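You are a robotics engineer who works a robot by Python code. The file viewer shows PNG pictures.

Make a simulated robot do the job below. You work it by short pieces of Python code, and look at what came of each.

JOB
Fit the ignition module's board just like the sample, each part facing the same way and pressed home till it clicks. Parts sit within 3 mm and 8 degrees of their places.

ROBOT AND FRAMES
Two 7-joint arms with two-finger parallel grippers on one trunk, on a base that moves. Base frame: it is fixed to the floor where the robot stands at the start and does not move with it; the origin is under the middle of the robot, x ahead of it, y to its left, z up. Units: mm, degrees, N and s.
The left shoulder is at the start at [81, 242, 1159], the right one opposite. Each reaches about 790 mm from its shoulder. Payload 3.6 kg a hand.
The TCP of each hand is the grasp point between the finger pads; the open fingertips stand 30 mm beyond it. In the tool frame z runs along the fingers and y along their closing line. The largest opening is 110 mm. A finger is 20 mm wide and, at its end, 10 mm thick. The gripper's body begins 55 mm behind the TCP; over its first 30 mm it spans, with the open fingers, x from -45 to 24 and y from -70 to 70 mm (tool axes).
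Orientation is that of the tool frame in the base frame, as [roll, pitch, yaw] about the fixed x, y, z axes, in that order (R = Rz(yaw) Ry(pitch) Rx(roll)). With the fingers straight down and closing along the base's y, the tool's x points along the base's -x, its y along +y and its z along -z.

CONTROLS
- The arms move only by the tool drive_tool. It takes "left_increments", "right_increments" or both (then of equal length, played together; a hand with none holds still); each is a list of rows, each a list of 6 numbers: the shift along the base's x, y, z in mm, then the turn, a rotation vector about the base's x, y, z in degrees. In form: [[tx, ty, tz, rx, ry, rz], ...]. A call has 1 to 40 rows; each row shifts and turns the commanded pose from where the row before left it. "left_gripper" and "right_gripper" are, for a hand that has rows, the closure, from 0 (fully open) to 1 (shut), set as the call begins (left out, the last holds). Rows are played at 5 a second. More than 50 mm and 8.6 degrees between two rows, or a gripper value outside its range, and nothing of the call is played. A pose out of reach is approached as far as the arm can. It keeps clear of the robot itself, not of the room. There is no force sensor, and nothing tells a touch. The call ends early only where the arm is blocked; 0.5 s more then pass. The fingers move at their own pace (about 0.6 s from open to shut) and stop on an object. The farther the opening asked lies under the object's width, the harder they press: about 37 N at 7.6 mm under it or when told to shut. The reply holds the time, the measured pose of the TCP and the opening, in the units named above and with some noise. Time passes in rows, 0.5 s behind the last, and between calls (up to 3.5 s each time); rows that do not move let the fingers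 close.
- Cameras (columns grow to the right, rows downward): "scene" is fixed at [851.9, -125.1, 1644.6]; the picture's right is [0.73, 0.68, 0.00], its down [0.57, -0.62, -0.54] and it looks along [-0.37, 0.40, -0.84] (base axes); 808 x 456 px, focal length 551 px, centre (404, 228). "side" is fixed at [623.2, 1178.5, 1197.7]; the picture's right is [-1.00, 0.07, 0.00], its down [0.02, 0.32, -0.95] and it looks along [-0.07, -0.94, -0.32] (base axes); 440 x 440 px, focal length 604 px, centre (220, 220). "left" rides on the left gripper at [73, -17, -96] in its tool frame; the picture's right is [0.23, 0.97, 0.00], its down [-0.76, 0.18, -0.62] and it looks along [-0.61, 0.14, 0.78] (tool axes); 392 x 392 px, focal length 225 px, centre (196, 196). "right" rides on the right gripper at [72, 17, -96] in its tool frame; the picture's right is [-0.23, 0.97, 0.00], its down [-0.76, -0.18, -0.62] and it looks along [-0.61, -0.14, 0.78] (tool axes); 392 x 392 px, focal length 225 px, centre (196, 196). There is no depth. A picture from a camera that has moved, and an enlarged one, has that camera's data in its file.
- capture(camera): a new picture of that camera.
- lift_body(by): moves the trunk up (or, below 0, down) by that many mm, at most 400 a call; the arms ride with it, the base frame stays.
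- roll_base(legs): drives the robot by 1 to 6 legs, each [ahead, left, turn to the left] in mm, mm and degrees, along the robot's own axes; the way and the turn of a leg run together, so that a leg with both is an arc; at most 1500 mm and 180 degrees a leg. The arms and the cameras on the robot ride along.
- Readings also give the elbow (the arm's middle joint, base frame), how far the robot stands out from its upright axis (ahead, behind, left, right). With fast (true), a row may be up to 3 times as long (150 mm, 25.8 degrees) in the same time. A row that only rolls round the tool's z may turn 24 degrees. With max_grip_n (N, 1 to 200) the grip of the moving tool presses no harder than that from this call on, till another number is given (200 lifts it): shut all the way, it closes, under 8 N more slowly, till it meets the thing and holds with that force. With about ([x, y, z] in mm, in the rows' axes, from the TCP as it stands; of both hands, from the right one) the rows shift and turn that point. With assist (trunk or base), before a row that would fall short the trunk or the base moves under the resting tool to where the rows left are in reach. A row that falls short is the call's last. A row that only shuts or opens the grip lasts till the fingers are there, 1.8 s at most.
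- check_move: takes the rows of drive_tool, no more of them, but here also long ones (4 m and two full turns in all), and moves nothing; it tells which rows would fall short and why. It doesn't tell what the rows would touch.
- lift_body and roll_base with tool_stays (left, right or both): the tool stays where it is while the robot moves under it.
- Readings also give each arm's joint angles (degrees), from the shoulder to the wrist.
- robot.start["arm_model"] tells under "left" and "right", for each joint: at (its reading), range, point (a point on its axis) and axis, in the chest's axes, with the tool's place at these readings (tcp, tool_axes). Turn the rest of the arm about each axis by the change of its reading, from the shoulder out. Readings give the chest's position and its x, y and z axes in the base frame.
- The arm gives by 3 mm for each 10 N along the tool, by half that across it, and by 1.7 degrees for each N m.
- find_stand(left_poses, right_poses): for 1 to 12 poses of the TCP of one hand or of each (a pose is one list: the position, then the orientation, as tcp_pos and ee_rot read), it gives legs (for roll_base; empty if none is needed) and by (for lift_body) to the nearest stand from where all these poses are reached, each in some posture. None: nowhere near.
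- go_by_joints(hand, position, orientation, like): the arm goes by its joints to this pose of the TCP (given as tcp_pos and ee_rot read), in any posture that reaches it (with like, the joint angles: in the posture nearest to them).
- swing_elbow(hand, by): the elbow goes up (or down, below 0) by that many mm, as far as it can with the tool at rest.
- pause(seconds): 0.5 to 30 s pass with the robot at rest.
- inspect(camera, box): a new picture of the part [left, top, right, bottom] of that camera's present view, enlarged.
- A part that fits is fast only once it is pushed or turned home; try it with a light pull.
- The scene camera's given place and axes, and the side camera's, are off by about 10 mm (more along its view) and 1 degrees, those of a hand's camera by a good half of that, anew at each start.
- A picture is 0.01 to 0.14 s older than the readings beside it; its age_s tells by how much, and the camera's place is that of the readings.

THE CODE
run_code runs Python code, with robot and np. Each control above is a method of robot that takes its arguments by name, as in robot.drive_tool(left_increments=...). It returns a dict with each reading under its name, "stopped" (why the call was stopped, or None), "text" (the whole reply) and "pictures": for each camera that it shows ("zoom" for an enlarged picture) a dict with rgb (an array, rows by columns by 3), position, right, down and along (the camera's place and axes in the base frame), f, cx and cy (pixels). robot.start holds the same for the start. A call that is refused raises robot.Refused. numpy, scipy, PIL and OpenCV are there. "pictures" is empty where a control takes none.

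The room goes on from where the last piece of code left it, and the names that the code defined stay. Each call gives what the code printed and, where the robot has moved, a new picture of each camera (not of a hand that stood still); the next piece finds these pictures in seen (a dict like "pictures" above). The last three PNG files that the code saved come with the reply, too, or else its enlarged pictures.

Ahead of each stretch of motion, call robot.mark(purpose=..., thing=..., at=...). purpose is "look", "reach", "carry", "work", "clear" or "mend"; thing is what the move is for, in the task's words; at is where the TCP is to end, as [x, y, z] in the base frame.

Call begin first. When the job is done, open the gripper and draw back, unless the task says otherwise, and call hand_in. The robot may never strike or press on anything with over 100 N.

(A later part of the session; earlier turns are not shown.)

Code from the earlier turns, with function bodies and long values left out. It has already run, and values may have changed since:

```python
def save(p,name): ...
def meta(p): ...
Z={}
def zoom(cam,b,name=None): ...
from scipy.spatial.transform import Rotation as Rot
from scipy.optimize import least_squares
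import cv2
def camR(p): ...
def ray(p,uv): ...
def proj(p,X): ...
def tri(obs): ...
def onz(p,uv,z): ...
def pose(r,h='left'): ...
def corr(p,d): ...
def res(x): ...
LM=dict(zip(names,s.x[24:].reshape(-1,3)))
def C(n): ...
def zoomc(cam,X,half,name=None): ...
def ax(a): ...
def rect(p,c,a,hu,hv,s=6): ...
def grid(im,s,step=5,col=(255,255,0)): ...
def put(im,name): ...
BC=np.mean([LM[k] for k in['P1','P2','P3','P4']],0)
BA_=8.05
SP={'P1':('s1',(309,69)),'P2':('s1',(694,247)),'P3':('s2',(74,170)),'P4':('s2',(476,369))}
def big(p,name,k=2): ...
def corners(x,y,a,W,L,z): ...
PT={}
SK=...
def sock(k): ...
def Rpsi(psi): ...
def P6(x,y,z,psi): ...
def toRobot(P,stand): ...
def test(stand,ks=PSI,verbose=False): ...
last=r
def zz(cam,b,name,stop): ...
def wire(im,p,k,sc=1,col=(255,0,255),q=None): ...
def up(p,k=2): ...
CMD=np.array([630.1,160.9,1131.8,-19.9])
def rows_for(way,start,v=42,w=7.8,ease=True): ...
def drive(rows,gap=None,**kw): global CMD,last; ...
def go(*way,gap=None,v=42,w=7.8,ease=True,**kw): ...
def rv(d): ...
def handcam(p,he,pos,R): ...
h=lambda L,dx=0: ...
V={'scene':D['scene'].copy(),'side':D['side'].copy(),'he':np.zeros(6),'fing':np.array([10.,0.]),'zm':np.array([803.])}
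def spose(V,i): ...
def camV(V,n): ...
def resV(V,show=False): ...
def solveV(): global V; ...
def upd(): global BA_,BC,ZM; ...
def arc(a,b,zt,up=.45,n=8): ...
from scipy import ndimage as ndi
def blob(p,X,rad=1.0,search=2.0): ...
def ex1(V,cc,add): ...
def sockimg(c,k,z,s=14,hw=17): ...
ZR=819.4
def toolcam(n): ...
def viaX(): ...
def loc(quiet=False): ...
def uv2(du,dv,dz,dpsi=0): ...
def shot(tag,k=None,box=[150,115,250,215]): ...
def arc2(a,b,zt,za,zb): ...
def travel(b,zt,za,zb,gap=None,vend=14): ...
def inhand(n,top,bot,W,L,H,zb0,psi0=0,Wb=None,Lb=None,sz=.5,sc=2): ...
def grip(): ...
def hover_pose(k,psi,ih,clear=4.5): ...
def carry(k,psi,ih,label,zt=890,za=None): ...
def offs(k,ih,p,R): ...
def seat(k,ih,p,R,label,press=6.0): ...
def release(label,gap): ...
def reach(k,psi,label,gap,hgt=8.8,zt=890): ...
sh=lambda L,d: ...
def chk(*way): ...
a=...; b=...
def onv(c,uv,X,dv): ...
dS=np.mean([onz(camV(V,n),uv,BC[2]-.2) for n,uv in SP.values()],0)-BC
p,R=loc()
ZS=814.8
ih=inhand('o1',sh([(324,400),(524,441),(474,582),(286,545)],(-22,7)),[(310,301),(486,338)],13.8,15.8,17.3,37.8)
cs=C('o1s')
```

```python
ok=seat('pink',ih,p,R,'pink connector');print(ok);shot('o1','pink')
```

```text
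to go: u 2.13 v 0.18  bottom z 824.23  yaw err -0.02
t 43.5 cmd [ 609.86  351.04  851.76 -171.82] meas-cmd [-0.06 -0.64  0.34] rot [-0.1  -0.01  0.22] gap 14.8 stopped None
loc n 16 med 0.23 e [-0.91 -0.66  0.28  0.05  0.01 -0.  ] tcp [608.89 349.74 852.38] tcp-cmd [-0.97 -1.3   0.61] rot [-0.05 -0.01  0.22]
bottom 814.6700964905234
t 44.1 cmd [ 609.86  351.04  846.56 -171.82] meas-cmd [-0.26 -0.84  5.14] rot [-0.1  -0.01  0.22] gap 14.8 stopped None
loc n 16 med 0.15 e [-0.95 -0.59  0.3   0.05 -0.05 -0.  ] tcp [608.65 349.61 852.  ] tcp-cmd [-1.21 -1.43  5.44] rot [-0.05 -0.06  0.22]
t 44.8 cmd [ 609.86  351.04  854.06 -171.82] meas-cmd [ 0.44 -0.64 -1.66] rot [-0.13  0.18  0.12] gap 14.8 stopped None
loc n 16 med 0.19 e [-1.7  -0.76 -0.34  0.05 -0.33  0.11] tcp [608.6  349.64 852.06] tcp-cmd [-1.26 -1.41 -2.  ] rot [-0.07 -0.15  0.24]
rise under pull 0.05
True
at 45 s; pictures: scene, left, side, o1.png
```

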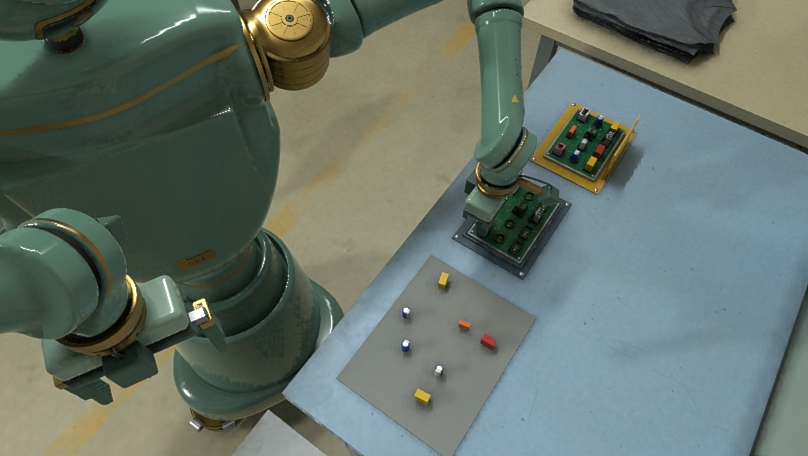

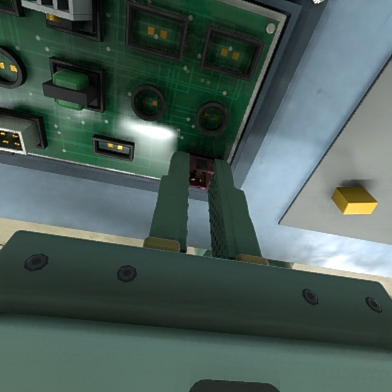

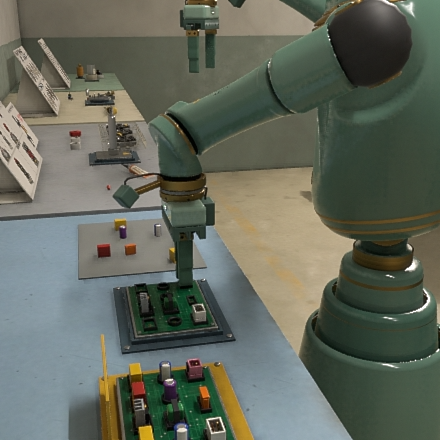

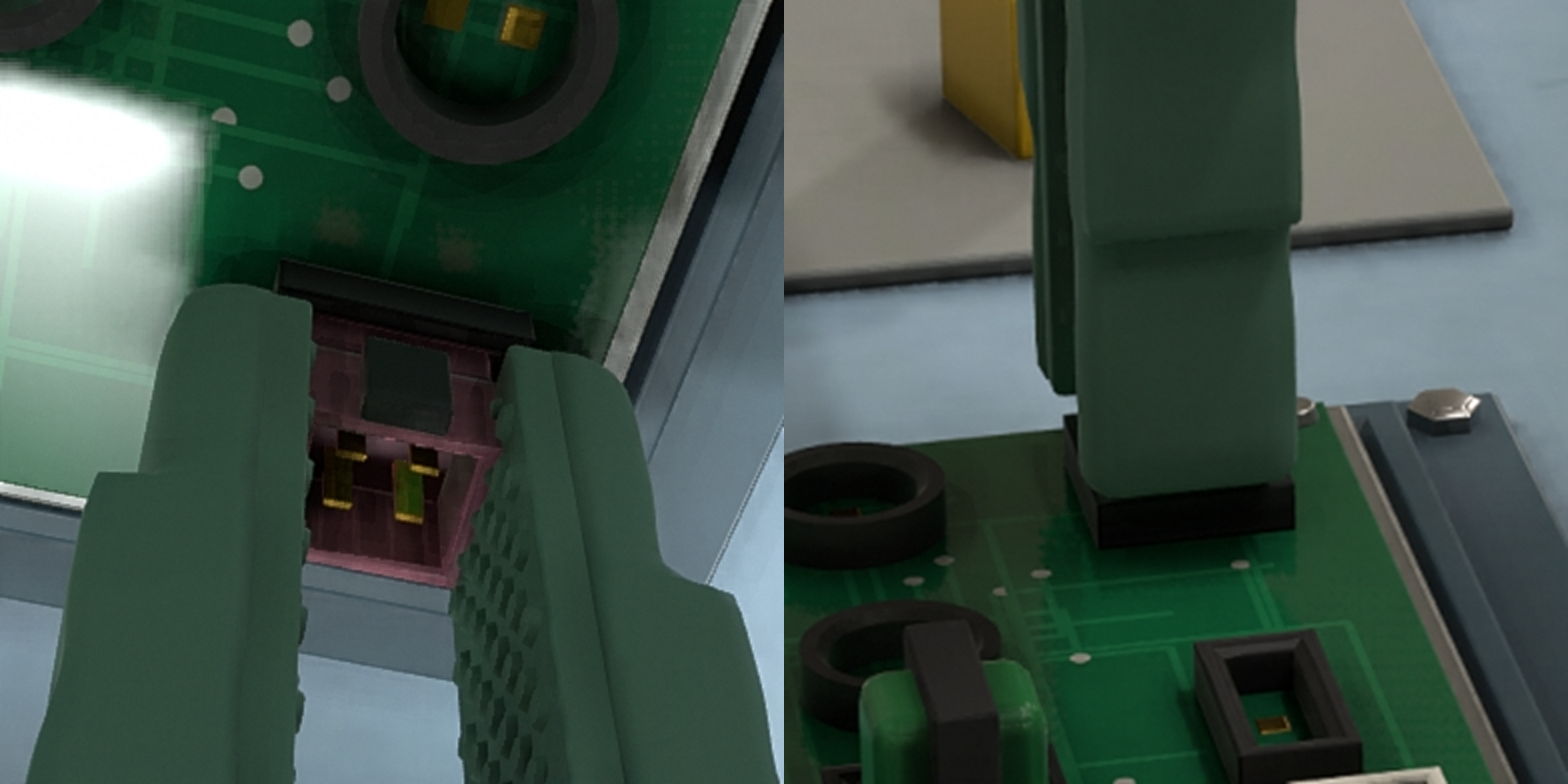

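```python
def captop(n,zb,name='o2'):
    "top view of a held capacitor in tool axes: right = +y, up = +x"
    tc=toolcam(n);s=30;U,W=np.meshgrid(np.arange(-10*s,10*s+1)/s,-np.arange(-10*s,10*s+1)/s)
    X=np.stack([W,U,np.full_like(U,zb-21.35)],-1);m=proj(tc,X).astype(np.float32)-.5
    im=cv2.remap(np.asarray(Z[n]['rgb']).astype(np.uint8),m[...,0],m[...,1],cv2.INTER_CUBIC);put(grid(im,s,1,(255,0,0)),name)
OFFM=np.array([-.3,.3,-1.0,-.1])
q=PT['blueA'];s_=sock('blueA')
if chk(CMD+[0,0,30,0],[q['x'],q['y'],880,-182],[q['x'],q['y'],842,-182],[q['x'],q['y'],880,-182],[s_[0],s_[1],890,BA_-90],[s_[0],s_[1],846,BA_-90]):
    release('pink connector',26)
    reach('blueA',-182,'blue capacitor',26,9.3,zt=884)
    shot('o1');zb0=pose(last)[0][2]-ZM+.3;captop('o1',zb0);print(zb0)
```

```text
every row is in reach
t 45.4 cmd [ 609.86  351.04  854.06 -171.82] meas-cmd [-0.76  1.76 -1.16] rot [-0.03  0.2  -0.18] gap 25.9 stopped None
loc n 16 med 0.19 e [-0.51 -2.08  0.28 -0.04 -0.05  0.03] tcp [608.59 350.72 853.18] tcp-cmd [-1.27 -0.32 -0.88] rot [-0.07  0.15 -0.15]
t 48.1 cmd [ 615.22  138.11  843.59 -181.9 ] meas-cmd [-0.12 -0.21 -0.49] rot [-0.1  0.  -0.3] gap 25.9 stopped None
40.11370755436012
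at 48 s; pictures: scene, left, side, o1.png, o2.png
```

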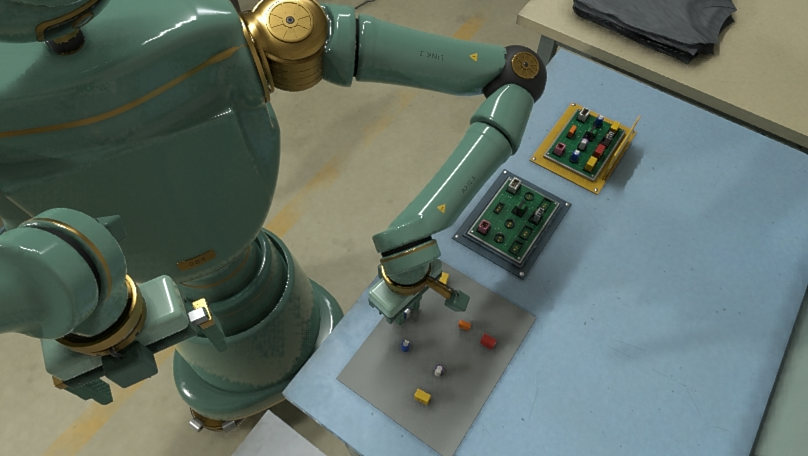

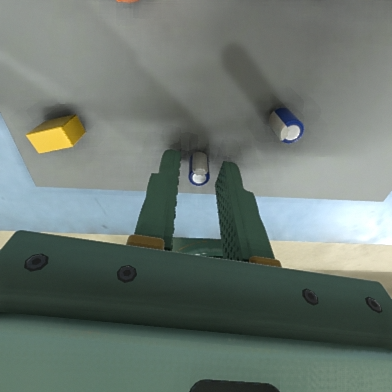

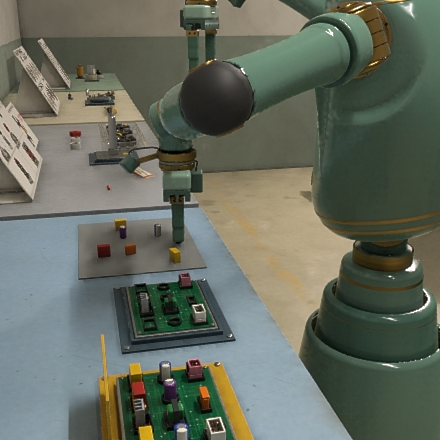

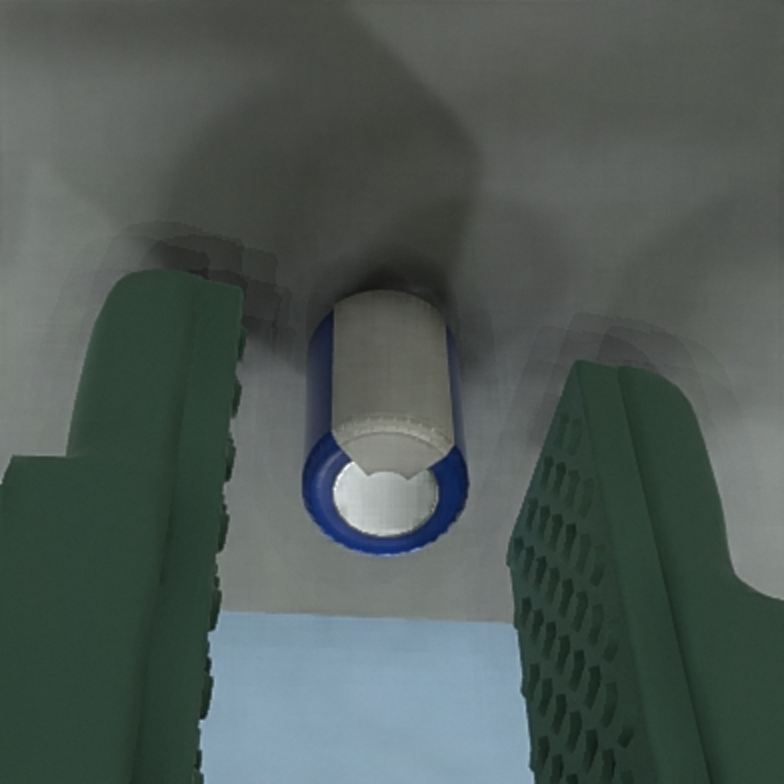

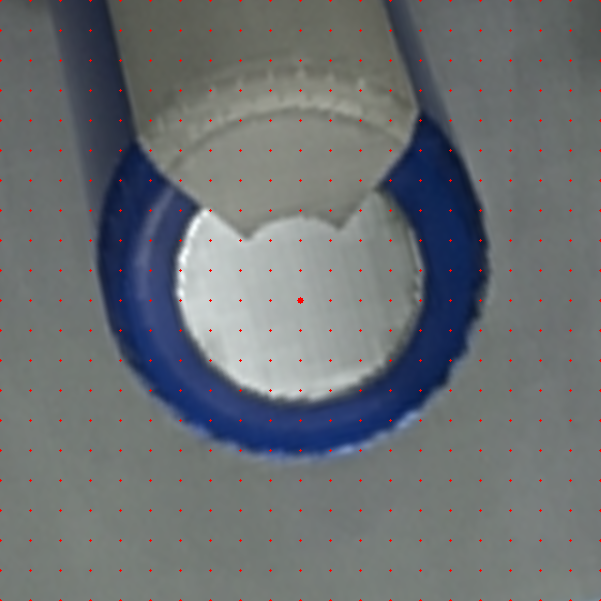

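```python
ih=np.array([.6,0,40.0,-5.6])
OFFB=np.array([-.3,-.8,-.4,-.1])
grip();carry('blueA',BA_-90+ih[3],ih,'blue capacitor',zt=894)
p,R=loc();shot('o1','blueA');captop('o1',40.0)
```

```text
t 48.6 cmd [ 615.22  138.11  843.59 -181.9 ] meas-cmd [ 0.28 -1.31 -0.99] rot [-0.2   0.11 -0.3 ] gap 11.9 stopped None
t 53.2 cmd [624.97 463.61 864.3  -87.45] meas-cmd [ 1.63 -1.21 -0.8 ] rot [-0.    0.1  -0.15] gap 11.9 stopped None
loc n 1 med 0.08 e [-1.54 -0.5   0.28 -0.01  0.01 -0.01] tcp [625.06 461.9  863.78] tcp-cmd [ 0.09 -1.71 -0.52] rot [-0.02  0.11 -0.17]
at 53 s; pictures: scene, left, side, o1.png, o2.png
```

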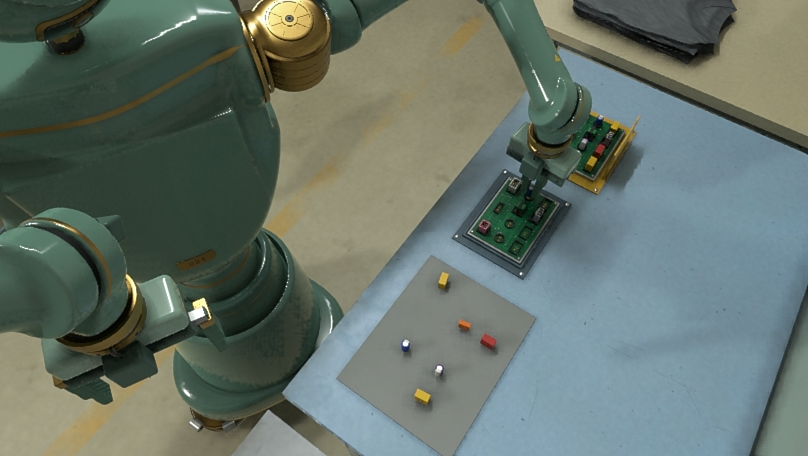

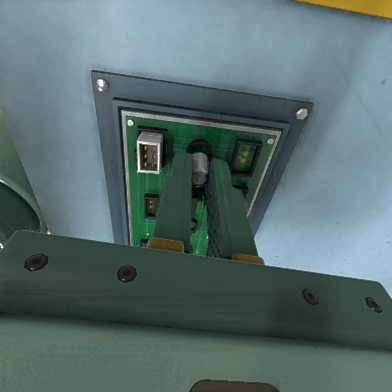

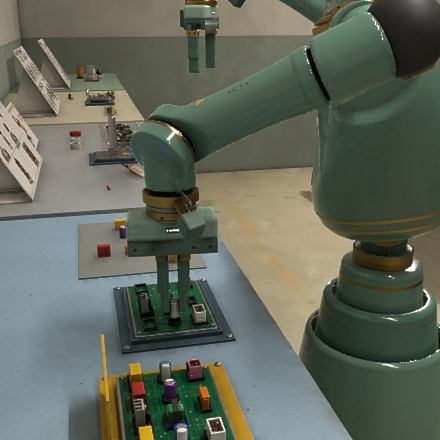

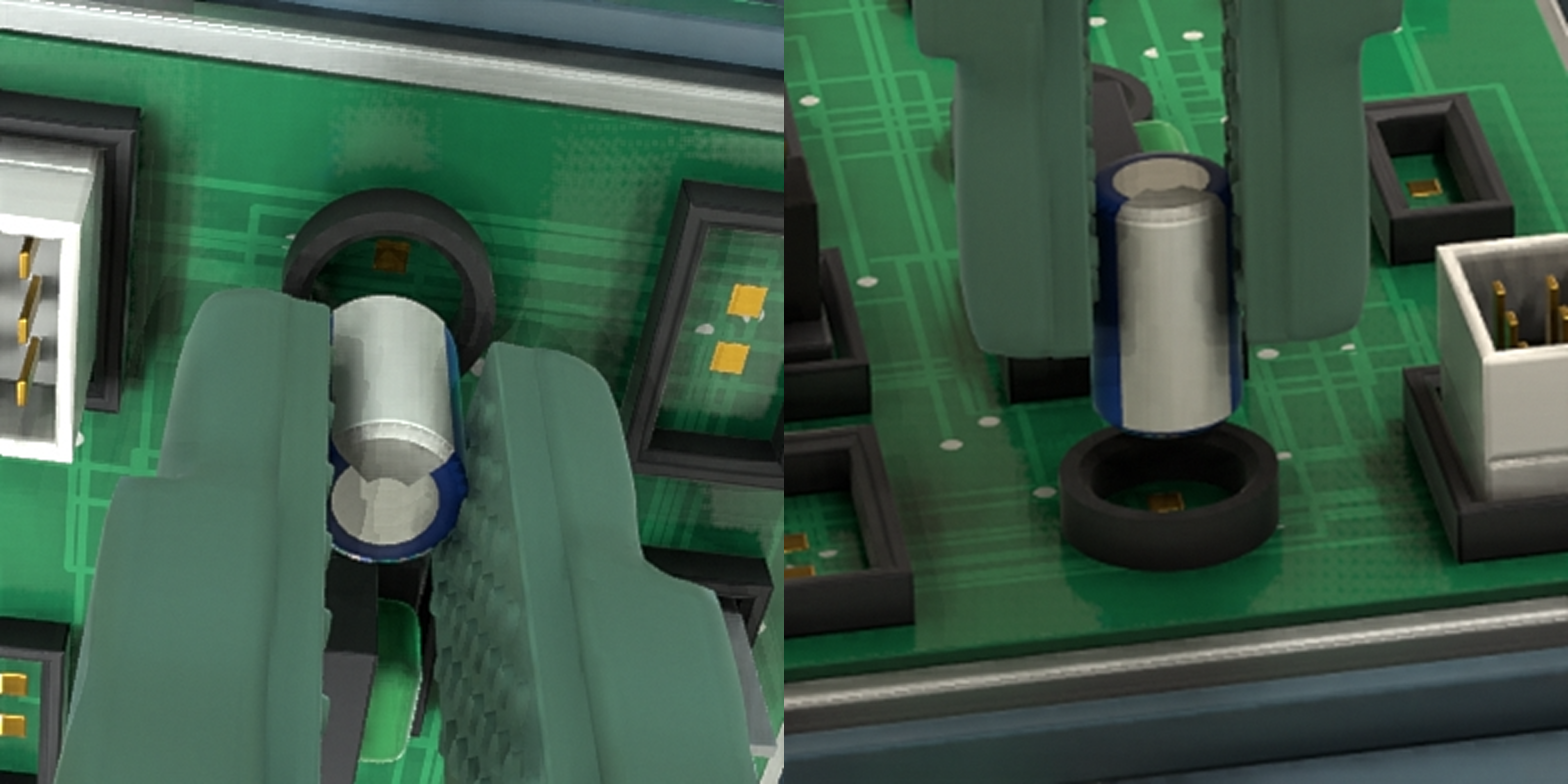

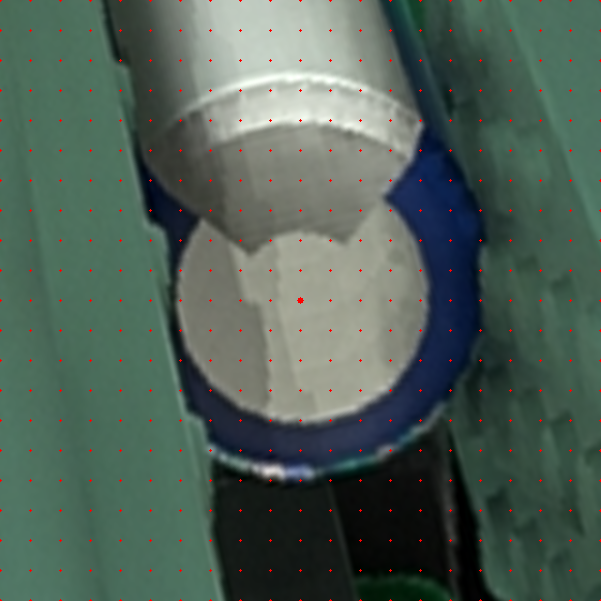

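```python
def blob2(p,X,kind,search=2.4):
    rad={'via':1.0,'screw':2.05,'pad':1.7}[kind]
    if kind=='via': return blob(p,X,1.0,search)
    s=10;hw=rad*2+search;u=proj(p,X);H,W=np.asarray(p['rgb']).shape[:2]
    if not(12<u[0]<W-12 and 12<u[1]<H-12): return None
    n=int(hw*s);im=rect(p,X,0,n/s,n/s,s).astype(float)
    w=np.minimum(im[...,0],im[...,2]) if kind=='screw' else 255*np.clip((im[...,0]-np.maximum(im[...,2],.75*im[...,1]))/(im[...,0]+25),-.15,.15)/.3
    w=ndi.gaussian_filter(w,1);yy,xx=np.mgrid[-n:n+1,-n:n+1];k=ndi.gaussian_filter(w,rad*s*.5)-ndi.gaussian_filter(w,rad*s*1.1);k[np.hypot(xx,yy)>search*s]=-1e9
    j,i=np.unravel_index(k.argmax(),k.shape);d=np.hypot(xx-(i-n),yy-(j-n));pk=np.median(w[d<rad*s*.6]);bg=np.median(w[(d>rad*s*1.35)&(d<rad*s*1.6)])
    if pk-bg<35: return None
    lab,_=ndi.label(w>(pk+bg)/2)
    if lab[j,i]==0: return None
    m=ndi.binary_fill_holes(lab==lab[j,i]);ar=m.sum()/s/s/(np.pi*rad**2);e_=np.linalg.eigvalsh(np.cov(np.array([xx[m],yy[m]])))
    if not(.75<ar<1.35) or e_[1]/e_[0]>1.45: return None
    return proj(p,np.array(X)+[xx[m].mean()/s,-yy[m].mean()/s,0])
DONE={'sink','trafo','white','pink'}
def marks(allpads=False):
    eu,ev=ax(BA_);M=[(X,'via',.35) for X in viaX()]+[(LM[k]*[1,1,0]+[0,0,815.0],'screw',.6) for k in['P1','P2','P3','P4']]
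    for k in SK:
        if allpads or k not in DONE: M+=[(sock(k)*[1,1,0]+ev*s*3+[0,0,814.0],'pad',.6) for s in(-1,1)]
    return M
for n in['l4t0','l4t1','l4t2','l4t3']:
    c=camV(V,n);o=[]
    for X,kd,sg in marks(True):
        if kd!='via':
            u=blob2(c,X,kd)
            if u is not None: o.append((kd,np.round((onz(c,u,X[2])-X)[:2],2).tolist()))
    print(n,o)
def loc(quiet=False):
    "hand pose relative to the board from its dots, pads and screws (pictures only)"
    p0,R0_=pose(last);p0[:2]=.4*p0[:2]+.6*(CMD[:2]+[-.3,-1.0]);M=marks();X=np.array([m[0] for m in M]);obs=[]
    c=handcam(robot.capture(camera='left')['pictures']['left'],V['he'],p0,R0_);U=proj(c,X)
    ok=[i for i in range(len(X)) if 4<U[i,0]<388 and 4<U[i,1]<232+U[i,0]*.11 and not(U[i,1]>160 and 165<U[i,0]<240)];tiles=[]
    while ok and len(tiles)<5:
        best=None
        for x0 in range(0,273,8):
            for y0 in range(0,160,8):
                m=[i for i in ok if x0+8<U[i,0]<x0+112 and y0+7<U[i,1]<y0+113]
                if best is None or len(m)>len(best[2]): best=(x0,y0,m)
        if not best[2]: break
        tiles.append((robot.inspect(camera='left',box=[best[0],best[1],best[0]+120,best[1]+120])['pictures']['zoom'],best[2]));ok=[i for i in ok if i not in best[2]]
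    e=np.zeros(6)
    for search in(2.5,1.0):
        obs=[]
        for z,m in tiles:
            c=handcam(z,V['he'],p0+e[:3],rv(e[3:])@R0_)
            for i in m:
                u=blob2(c,X[i],M[i][1],search)
                if u is not None: obs.append((z,X[i],u,M[i][2],M[i][1][0]))
        def rs(e):
            return np.concatenate([e/[1,1,.6,.1,.1,.25]]+[(proj(handcam(z,V['he'],p0+e[:3],rv(e[3:])@R0_),Xi)-u)/sg for z,Xi,u,sg,_ in obs])
        s=least_squares(rs,least_squares(rs,e,loss='soft_l1').x,loss='cauchy',f_scale=1.5);e=s.x
    p,R=p0+e[:3],rv(e[3:])@R0_
    if not quiet: print('loc',''.join(o[4] for o in obs),'med',round(float(np.median(np.abs(s.fun[6:]))),2) if obs else None,'tcp',p,'read z',p0[2],'tcp-cmd',p-CMD[:3],'rot',Rot.from_matrix(R@Rpsi(CMD[3]).T).as_rotvec(degrees=True))
    return p,R
p,R=loc()
ih=np.array([.05,.07,39.9,-5.4]);offs('blueA',ih,p,R)
c=handcam(Z['o1'],V['he'],p,R);put(sockimg(c,'blueA',ZR,20,14),'o3')
```

```text
l4t0 [('pad', [-0.12, 0.02]), ('pad', [-0.07, -0.25]), ('pad', [-0.06, -0.26]), ('pad', [0.05, -0.05]), ('pad', [0.02, -0.09]), ('pad', [0.04, -0.22]), ('pad', [0.05, -0.24])]
l4t1 [('screw', [0.21, -0.16]), ('pad', [0.05, -0.05]), ('pad', [0.02, -0.1]), ('pad', [0.05, -0.22]), ('pad', [0.06, -0.25]), ('pad', [0.25, -0.07]), ('pad', [0.25, -0.26])]
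l4t2 [('pad', [-0.07, 0.29]), ('pad', [-0.06, 0.29]), ('pad', [-0.13, 0.02]), ('pad', [-0.12, 0.02]), ('pad', [0.07, 0.2]), ('pad', [0.07, 0.21]), ('pad', [0.03, 0.06])]
l4t3 [('screw', [0.41, 0.19]), ('pad', [0.08, 0.2]), ('pad', [0.08, 0.22]), ('pad', [0.03, 0.06]), ('pad', [0.23, 0.26])]
loc vppss med 0.6 tcp [624.98 461.14 863.15] read z 863.5 tcp-cmd [ 0.01 -2.47 -1.15] rot [-0.02  0.12 -0.07]
to go: u -0.00 v 2.26  bottom z 823.25  yaw err -0.17
at 53 s; pictures: o3.png
```

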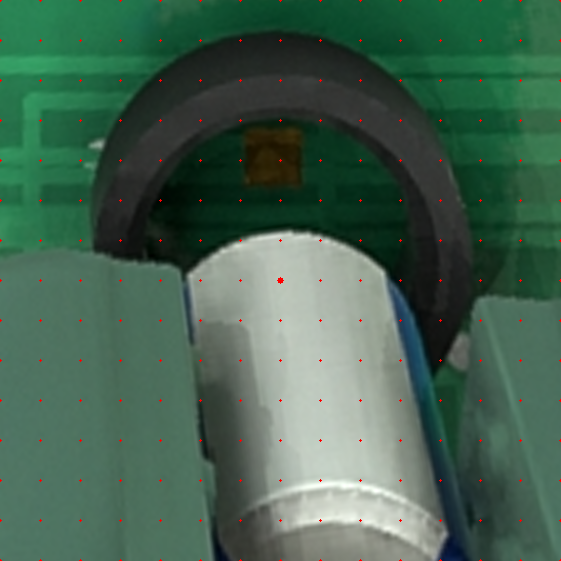

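```python
def marks(allpads=False):
    eu,ev=ax(BA_);M=[(X,'via',.35) for X in viaX()]+[(LM[k]*[1,1,0]+[0,0,815.6],'screw',.6) for k in['P1','P2','P3','P4']]
    for k in SK:
        if allpads or k not in DONE: M+=[(sock(k)*[1,1,0]+ev*s*3+[0,0,814.5],'pad',.6) for s in(-1,1)]
    return M
def boardshift(views):
    obs=[]
    for c,kinds in views:
        o=[]
        for X,kd,sg in marks():
            if kd in kinds:
                u=blob2(c,X,kd,2.0)
                if u is not None: obs.append((c,X,u));o.append((kd[0],np.round((X-BC)[:2]).astype(int).tolist(),np.round((onz(c,u,X[2])-X)[:2],1).tolist()))
        print(o)
    return obs
c1=zoomc('scene',BC,48,'bb2');c2=zoomc('side',BC,50,'bs2')
_=boardshift([(c1,('via','screw')),(camV(V,'bb'),('screw',)),(c2,('via',)),(camV(V,'b3'),('via',))])
put(np.hstack([cv2.resize(up(c1)[:,300:1300],(965,880)),up(c2)]),'o2')
p,R=loc();offs('blueA',ih,p,R)
c=handcam(Z['o1'],V['he'],p,R);put(sockimg(c,'blueA',ZR,20,14),'o3')
zz('left',[85,55,315,285],'tmp',0);c=handcam(Z['tmp'],V['he'],p,R);im=up(c,3)
for X in [m[0] for m in marks()]+[LM['B1'],LM['B2']]:
    u=proj(c,X)*3;cv2.circle(im,(int(u[0]),int(u[1])),2,(255,0,0),-1)
put(im,'o4')
```

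```text
[('v', [-48, 26], [0.4, 0.5]), ('v', [-36, 29], [0.4, 0.5]), ('v', [-32, 31], [0.3, 0.5]), ('v', [-24, 16], [0.3, 0.5]), ('v', [-18, 3], [0.4, 0.5]), ('v', [-17, 25], [0.4, 0.5]), ('v', [-14, -24], [0.4, 0.5]), ('v', [-11, -43], [0.4, 0.5]), ('v', [2, -42], [0.4, 0.5]), ('v', [23, -56], [0.4, 0.5]), ('v', [26, -31], [0.4, 0.5]), ('v', [20, 7], [0.4, 0.5]), ('v', [33, 9], [0.4, 0.5]), ('v', [8, 36], [0.4, 0.5]), ('v', [12, 40], [0.4, 0.5]), ('v', [3, 49], [0.4, 0.5]), ('v', [47, -27], [0.3, 0.5]), ('v', [44, 0], [0.3, 0.5]), ('v', [43, -49], [0.4, 0.6]), ('v', [34, -14], [0.4, 0.5]), ('s', [-57, 63], [0.4, 0.3]), ('s', [-37, -76], [0.6, 0.3]), ('s', [57, -63], [0.5, 0.2])]
[('s', [-57, 63], [0.2, -0.2]), ('s', [-37, -76], [0.2, -0.3]), ('s', [57, -63], [0.1, -0.3])]
[('v', [-17, 25], [0.3, 0.3]), ('v', [-11, -43], [0.3, 0.4]), ('v', [23, -56], [0.3, 0.4]), ('v', [20, 7], [0.3, 0.3]), ('v', [8, 36], [0.3, 0.3]), ('v', [12, 40], [0.3, 0.3]), ('v', [3, 49], [0.3, 0.3]), ('v', [47, -27], [0.5, 0.4]), ('v', [44, 0], [0.3, 0.3]), ('v', [41, 27], [0.3, 0.3]), ('v', [43, -49], [0.3, 0.5])]
[('v', [-24, 16], [-0.1, -0.2]), ('v', [-18, 3], [-0.0, -0.3]), ('v', [-17, 25], [-0.1, -0.1]), ('v', [-14, -24], [-0.0, -0.3]), ('v', [-30, -43], [0.0, -0.1]), ('v', [-11, -43], [-0.1, -0.1]), ('v', [20, 7], [-0.0, -0.2]), ('v', [8, 36], [-0.0, -0.2]), ('v', [12, 40], [-0.0, -0.3]), ('v', [3, 49], [-0.1, -0.1]), ('v', [44, 0], [0.3, -0.3]), ('v', [43, -49], [-0.0, -0.1])]
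loc vppss med 0.65 tcp [624.99 461.09 863.64] read z 863.5 tcp-cmd [ 0.02 -2.52 -0.66] rot [-0.02  0.11 -0.05]
to go: u -0.01 v 2.30  bottom z 823.74  yaw err -0.15
at 53 s; pictures: o2.png, o3.png, o4.png
```

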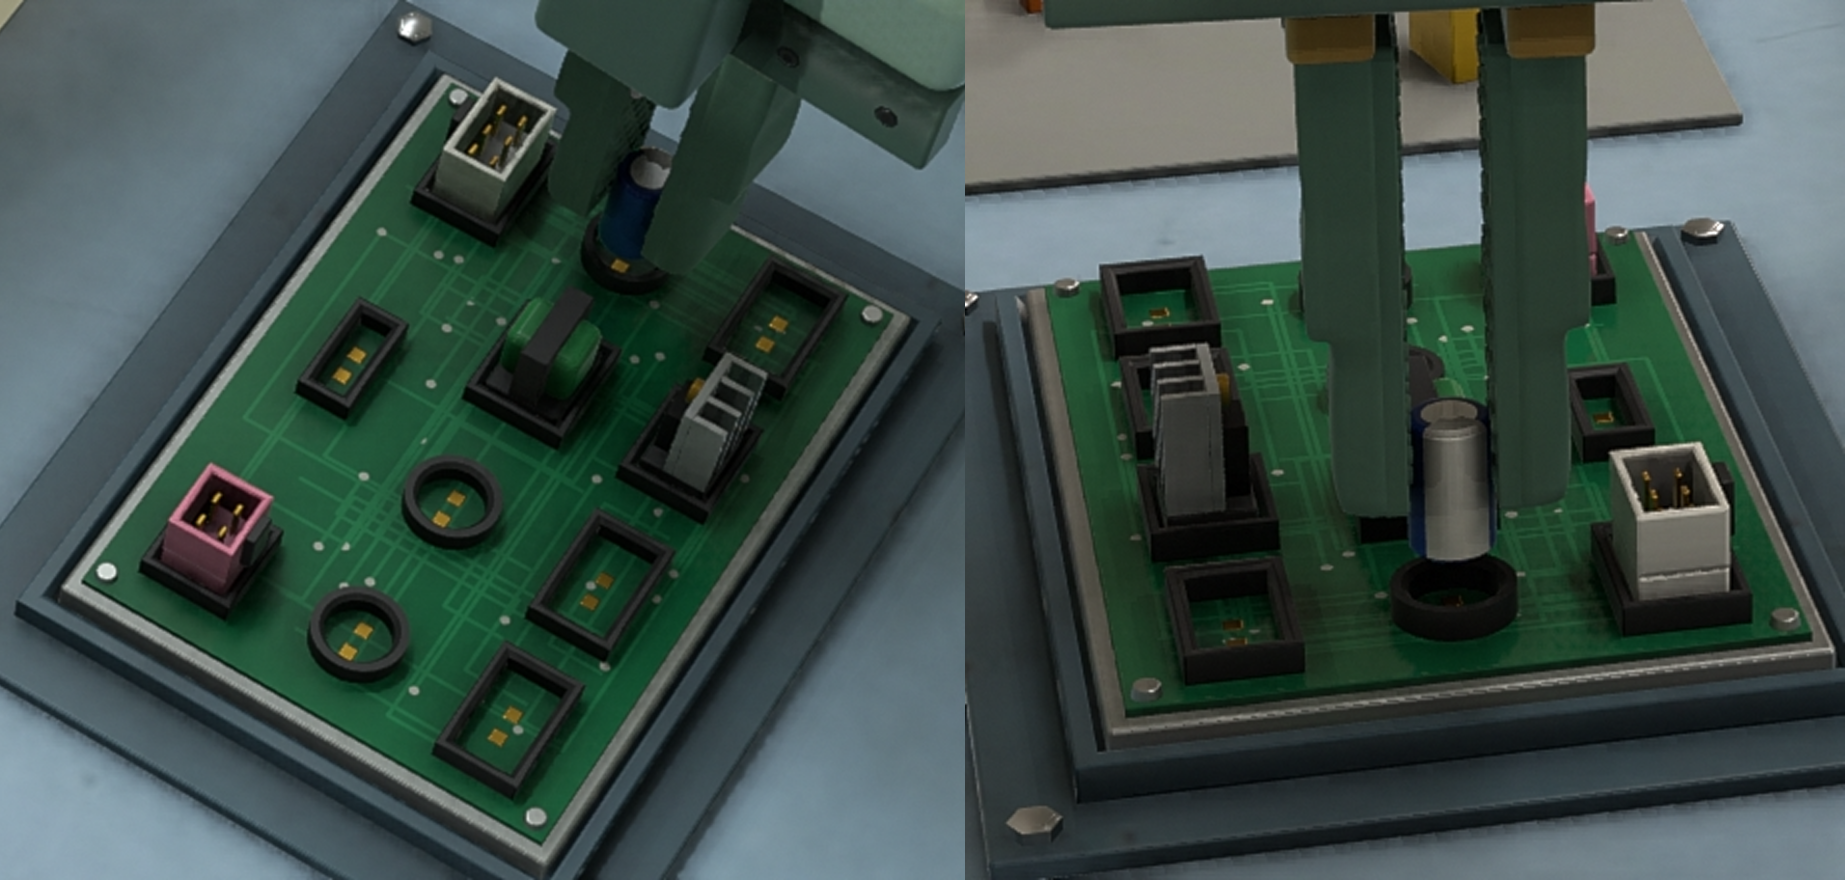

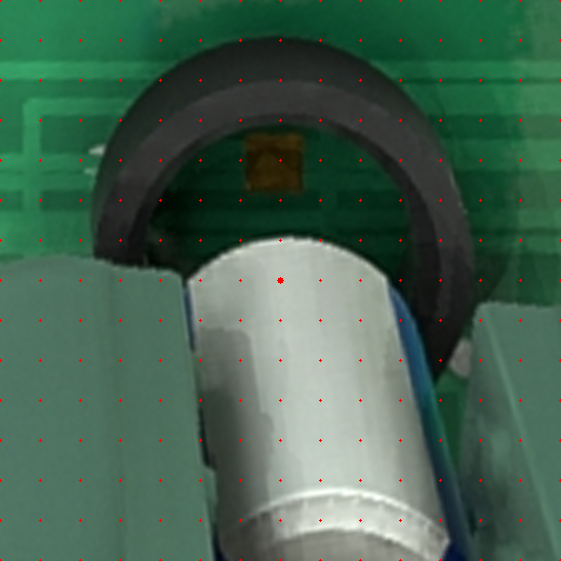

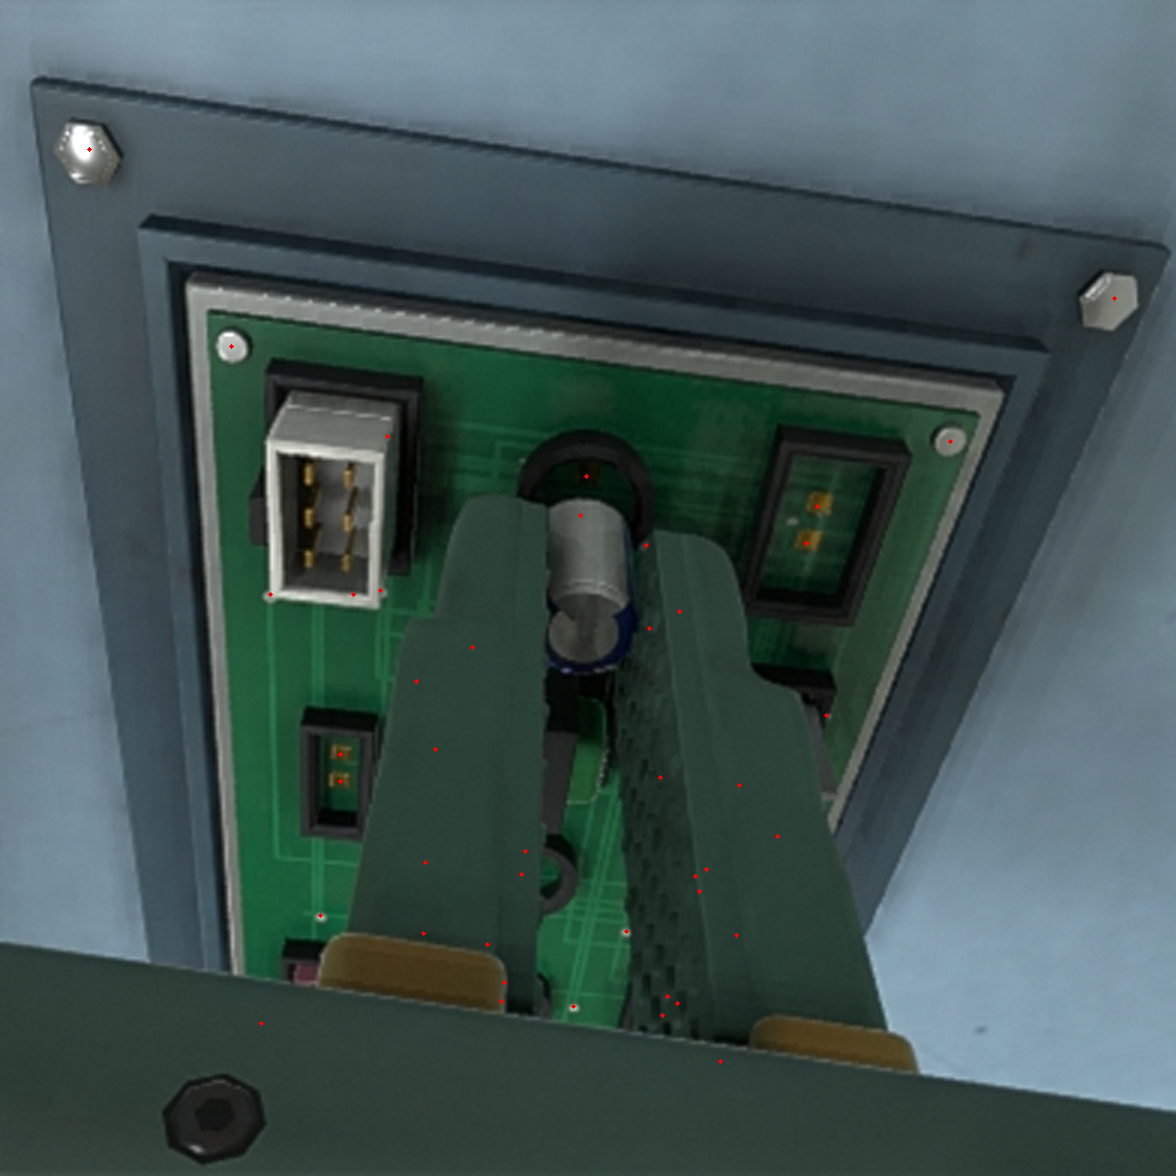

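```python
def sock(k):
    eu,ev=ax(BA_);return BC+eu*32.93*SK[k][0]+ev*18.47*SK[k][1]
def marks(allpads=False):
    eu,ev=ax(BA_);M=[(X,'via',.35) for X in viaX()]+[(LM[k]*[1,1,0]+[0,0,815.3],'screw',.6) for k in['P1','P2','P3','P4']]
    for k in SK:
        if allpads or k not in DONE: M+=[(sock(k)*[1,1,0]+ev*s*3+[0,0,814.1],'pad',.6) for s in(-1,1)]
    return M
def seat(k,ih,p,R,label,press=6.0,pull=1.6):
    du,dv,zb,ya=offs(k,ih,p,R);assert max(abs(du),abs(dv))<3.5 and abs(ya)<6
    at=[float(x) for x in (p+uv2(du,dv,ZS-zb)[:3])];DONE.add(k)
    robot.mark(purpose='carry',thing=label+' into its socket',at=at)
    a=CMD+uv2(du,dv,-max(0,zb-ZR-3),-ya);zc=CMD[2]+ZS-zb;b=a.copy();b[2]=zc-.8
    drive(rows_for([a],CMD,6,7.8,False)+rows_for([b],a,4.5,7.8,False))
    p1,R1=loc();zb1=(p1+R1@ih[:3])[2];print('bottom',zb1)
    if zb1>ZS+1.4: print('NOT DOWN');return False
    robot.mark(purpose='work',thing=label+': press home',at=at)
    go(np.r_[CMD[:2],zc-press,CMD[3]],v=3,ease=False);p2,R2=loc();print('bottom',(p2+R2@ih[:3])[2])
    robot.mark(purpose='work',thing=label+': light pull',at=at)
    go(np.r_[CMD[:2],zc+pull+(p2[2]-at[2]),CMD[3]],v=5,ease=False);p3,R3=loc()
    print('rise under pull %.2f'%(p3[2]-p2[2]));return p3[2]-p2[2]<.5
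p,R=loc()
ok=seat('blueA',ih,p,R,'blue capacitor');print(ok);shot('o1','blueA')
```

```text
loc vppss med 0.12 tcp [624.94 461.08 863.32] read z 863.5 tcp-cmd [-0.03 -2.54 -0.98] rot [ 0.02  0.11 -0.08]
to go: u 0.03 v 2.62  bottom z 823.42  yaw err -0.18
t 54.1 cmd [624.64 466.21 854.88 -87.27] meas-cmd [ 0.36 -0.51 -0.78] rot [-0.    0.1  -0.33] gap 11.9 stopped None
loc vppss med 0.21 tcp [624.79 463.56 854.77] read z 854.1 tcp-cmd [ 0.15 -2.65 -0.1 ] rot [ 0.01  0.1  -0.29]
bottom 814.8714291378957
t 54.8 cmd [624.64 466.21 849.68 -87.27] meas-cmd [ 2.26 -1.21  3.62] rot [ 0.01 -0.2  -0.43] gap 11.9 stopped None
loc vppss med 0.21 tcp [624.69 463.18 853.71] read z 853.3 tcp-cmd [ 0.05 -3.03  4.04] rot [-0.01 -0.18 -0.25]
bottom 813.8128249982673
t 55.5 cmd [624.64 466.21 856.29 -87.27] meas-cmd [ 0.76 -0.71 -1.49] rot [ 0.1   0.   -0.23] gap 11.9 stopped None
loc vppss med 0.45 tcp [624.79 463.47 853.95] read z 854.8 tcp-cmd [ 0.15 -2.74 -2.34] rot [-0.3   0.02 -0.23]
rise under pull 0.23
True
at 56 s; pictures: scene, left, side, o1.png
```

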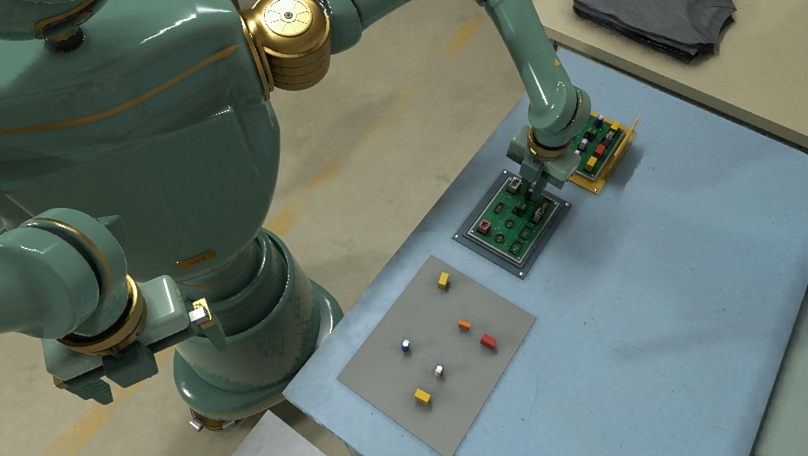

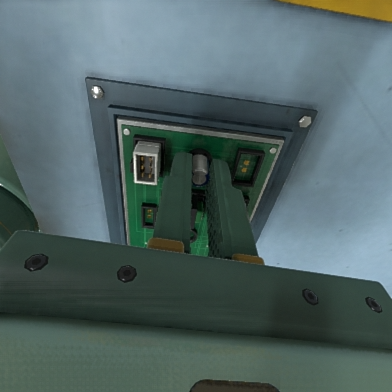

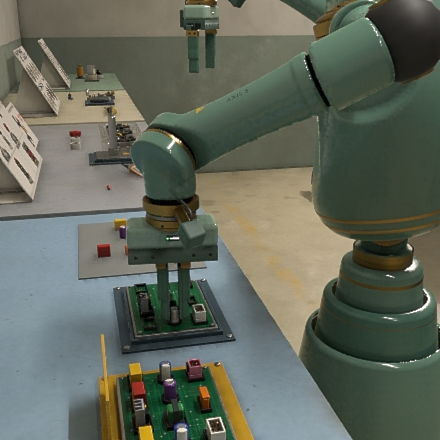

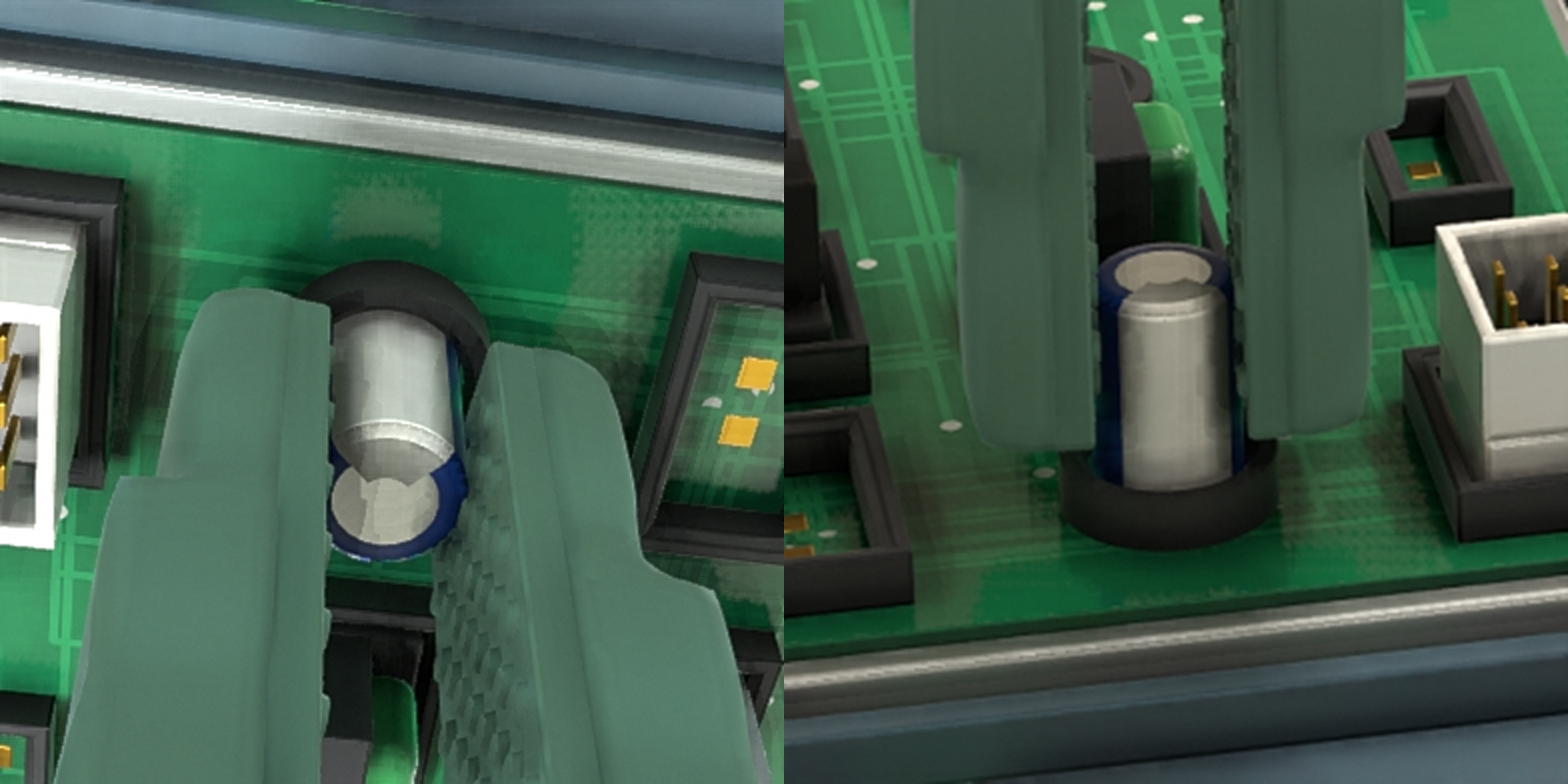

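```python
release('blue capacitor',21)
reach('yellowA',PT['yellowA']['a']-90,'yellow block capacitor',22,9.0,zt=888)
shot('o1');print(pose(last)[0][2]-ZM+.3)
```

```text
t 56.1 cmd [624.64 466.21 856.29 -87.27] meas-cmd [ 0.56 -0.71  0.01] rot [ 0.   -0.1  -0.13] gap 20.9 stopped None
loc ss med 0.11 tcp [624.35 464.53 856.29] read z 856.3 tcp-cmd [-0.29 -1.67 -0.  ] rot [-0.   -0.09  0.06]
t 58.6 cmd [622.21 223.77 843.29 -66.79] meas-cmd [-0.31  0.03 -0.99] rot [ 0.13 -0.05 -0.21] gap 21.7 stopped None
39.31370755436005
at 59 s; pictures: scene, left, side, o1.png
```

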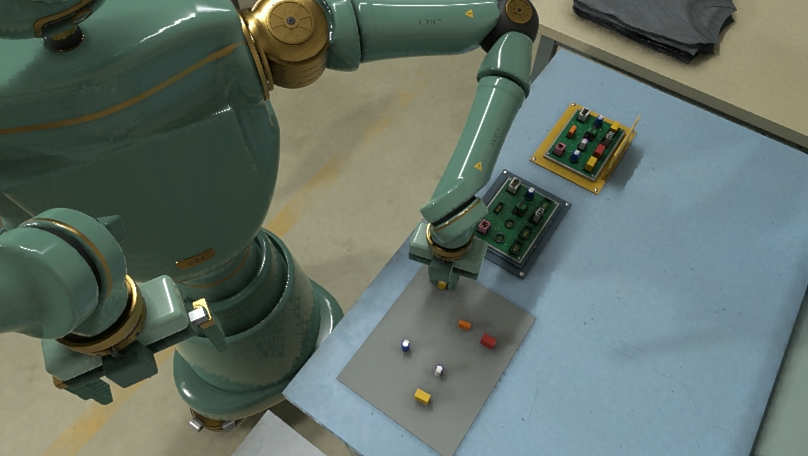

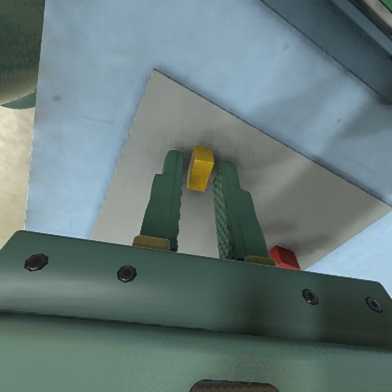

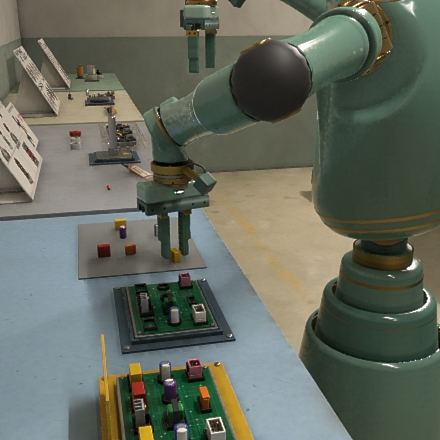

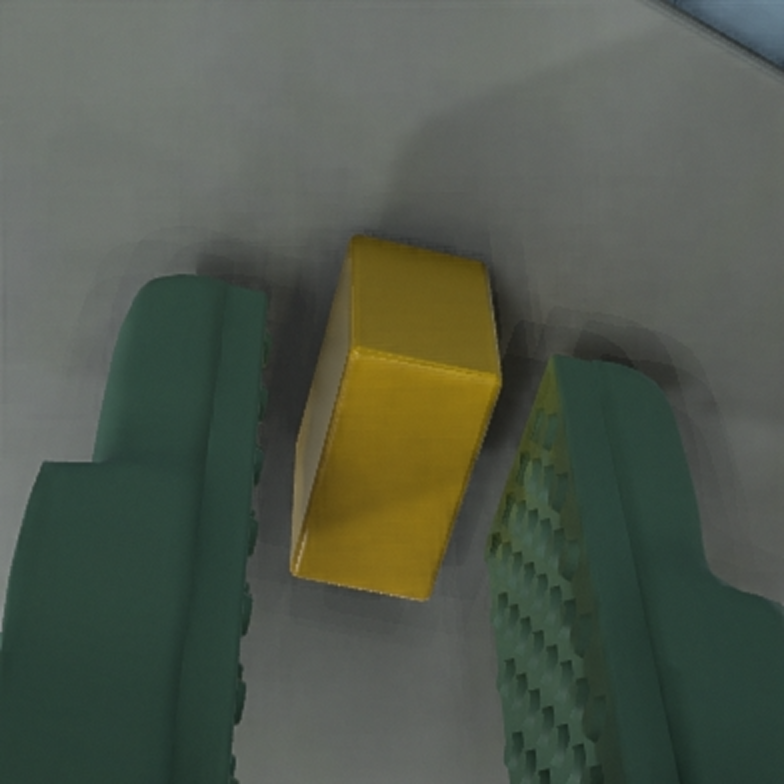

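```python
YT=[(352,347),(502,377),(430,602),(291,576)];YB=[(351,235),(488,263)]
ih=inhand('o1',YT,YB,21.6,11.6,19.2,39.2)
OFFB=np.array([-.1,-1.8,-.6,-.1])
grip();carry('yellowA',BA_-90,ih,'yellow block capacitor',zt=892)
p,R=loc();shot('o1','yellowA')
```

```text
in hand x,y,zbottom,yaw [ 1.14  0.42 39.21 -0.26] res [-0.29  0.84 -0.06  1.25 -0.19 -0.38  0.53 -0.1   0.47 -1.18 -0.43 -0.67  0.01]
t 59.1 cmd [622.21 223.77 843.29 -66.79] meas-cmd [ 0.69 -0.47  1.11] rot [ 0.09  0.04 -0.21] gap 10.6 stopped None
t 61.9 cmd [657.47 469.02 863.71 -81.85] meas-cmd [0.93 0.18 0.99] rot [-0.21  0.07 -0.15] gap 10.6 stopped None
loc vvvvvvvvvpppss med 0.26 tcp [656.53 467.93 863.42] read z 864.7 tcp-cmd [-0.94 -1.09 -0.28] rot [-0.25  0.1  -0.08]
at 62 s; pictures: scene, left, side, o1.png
```

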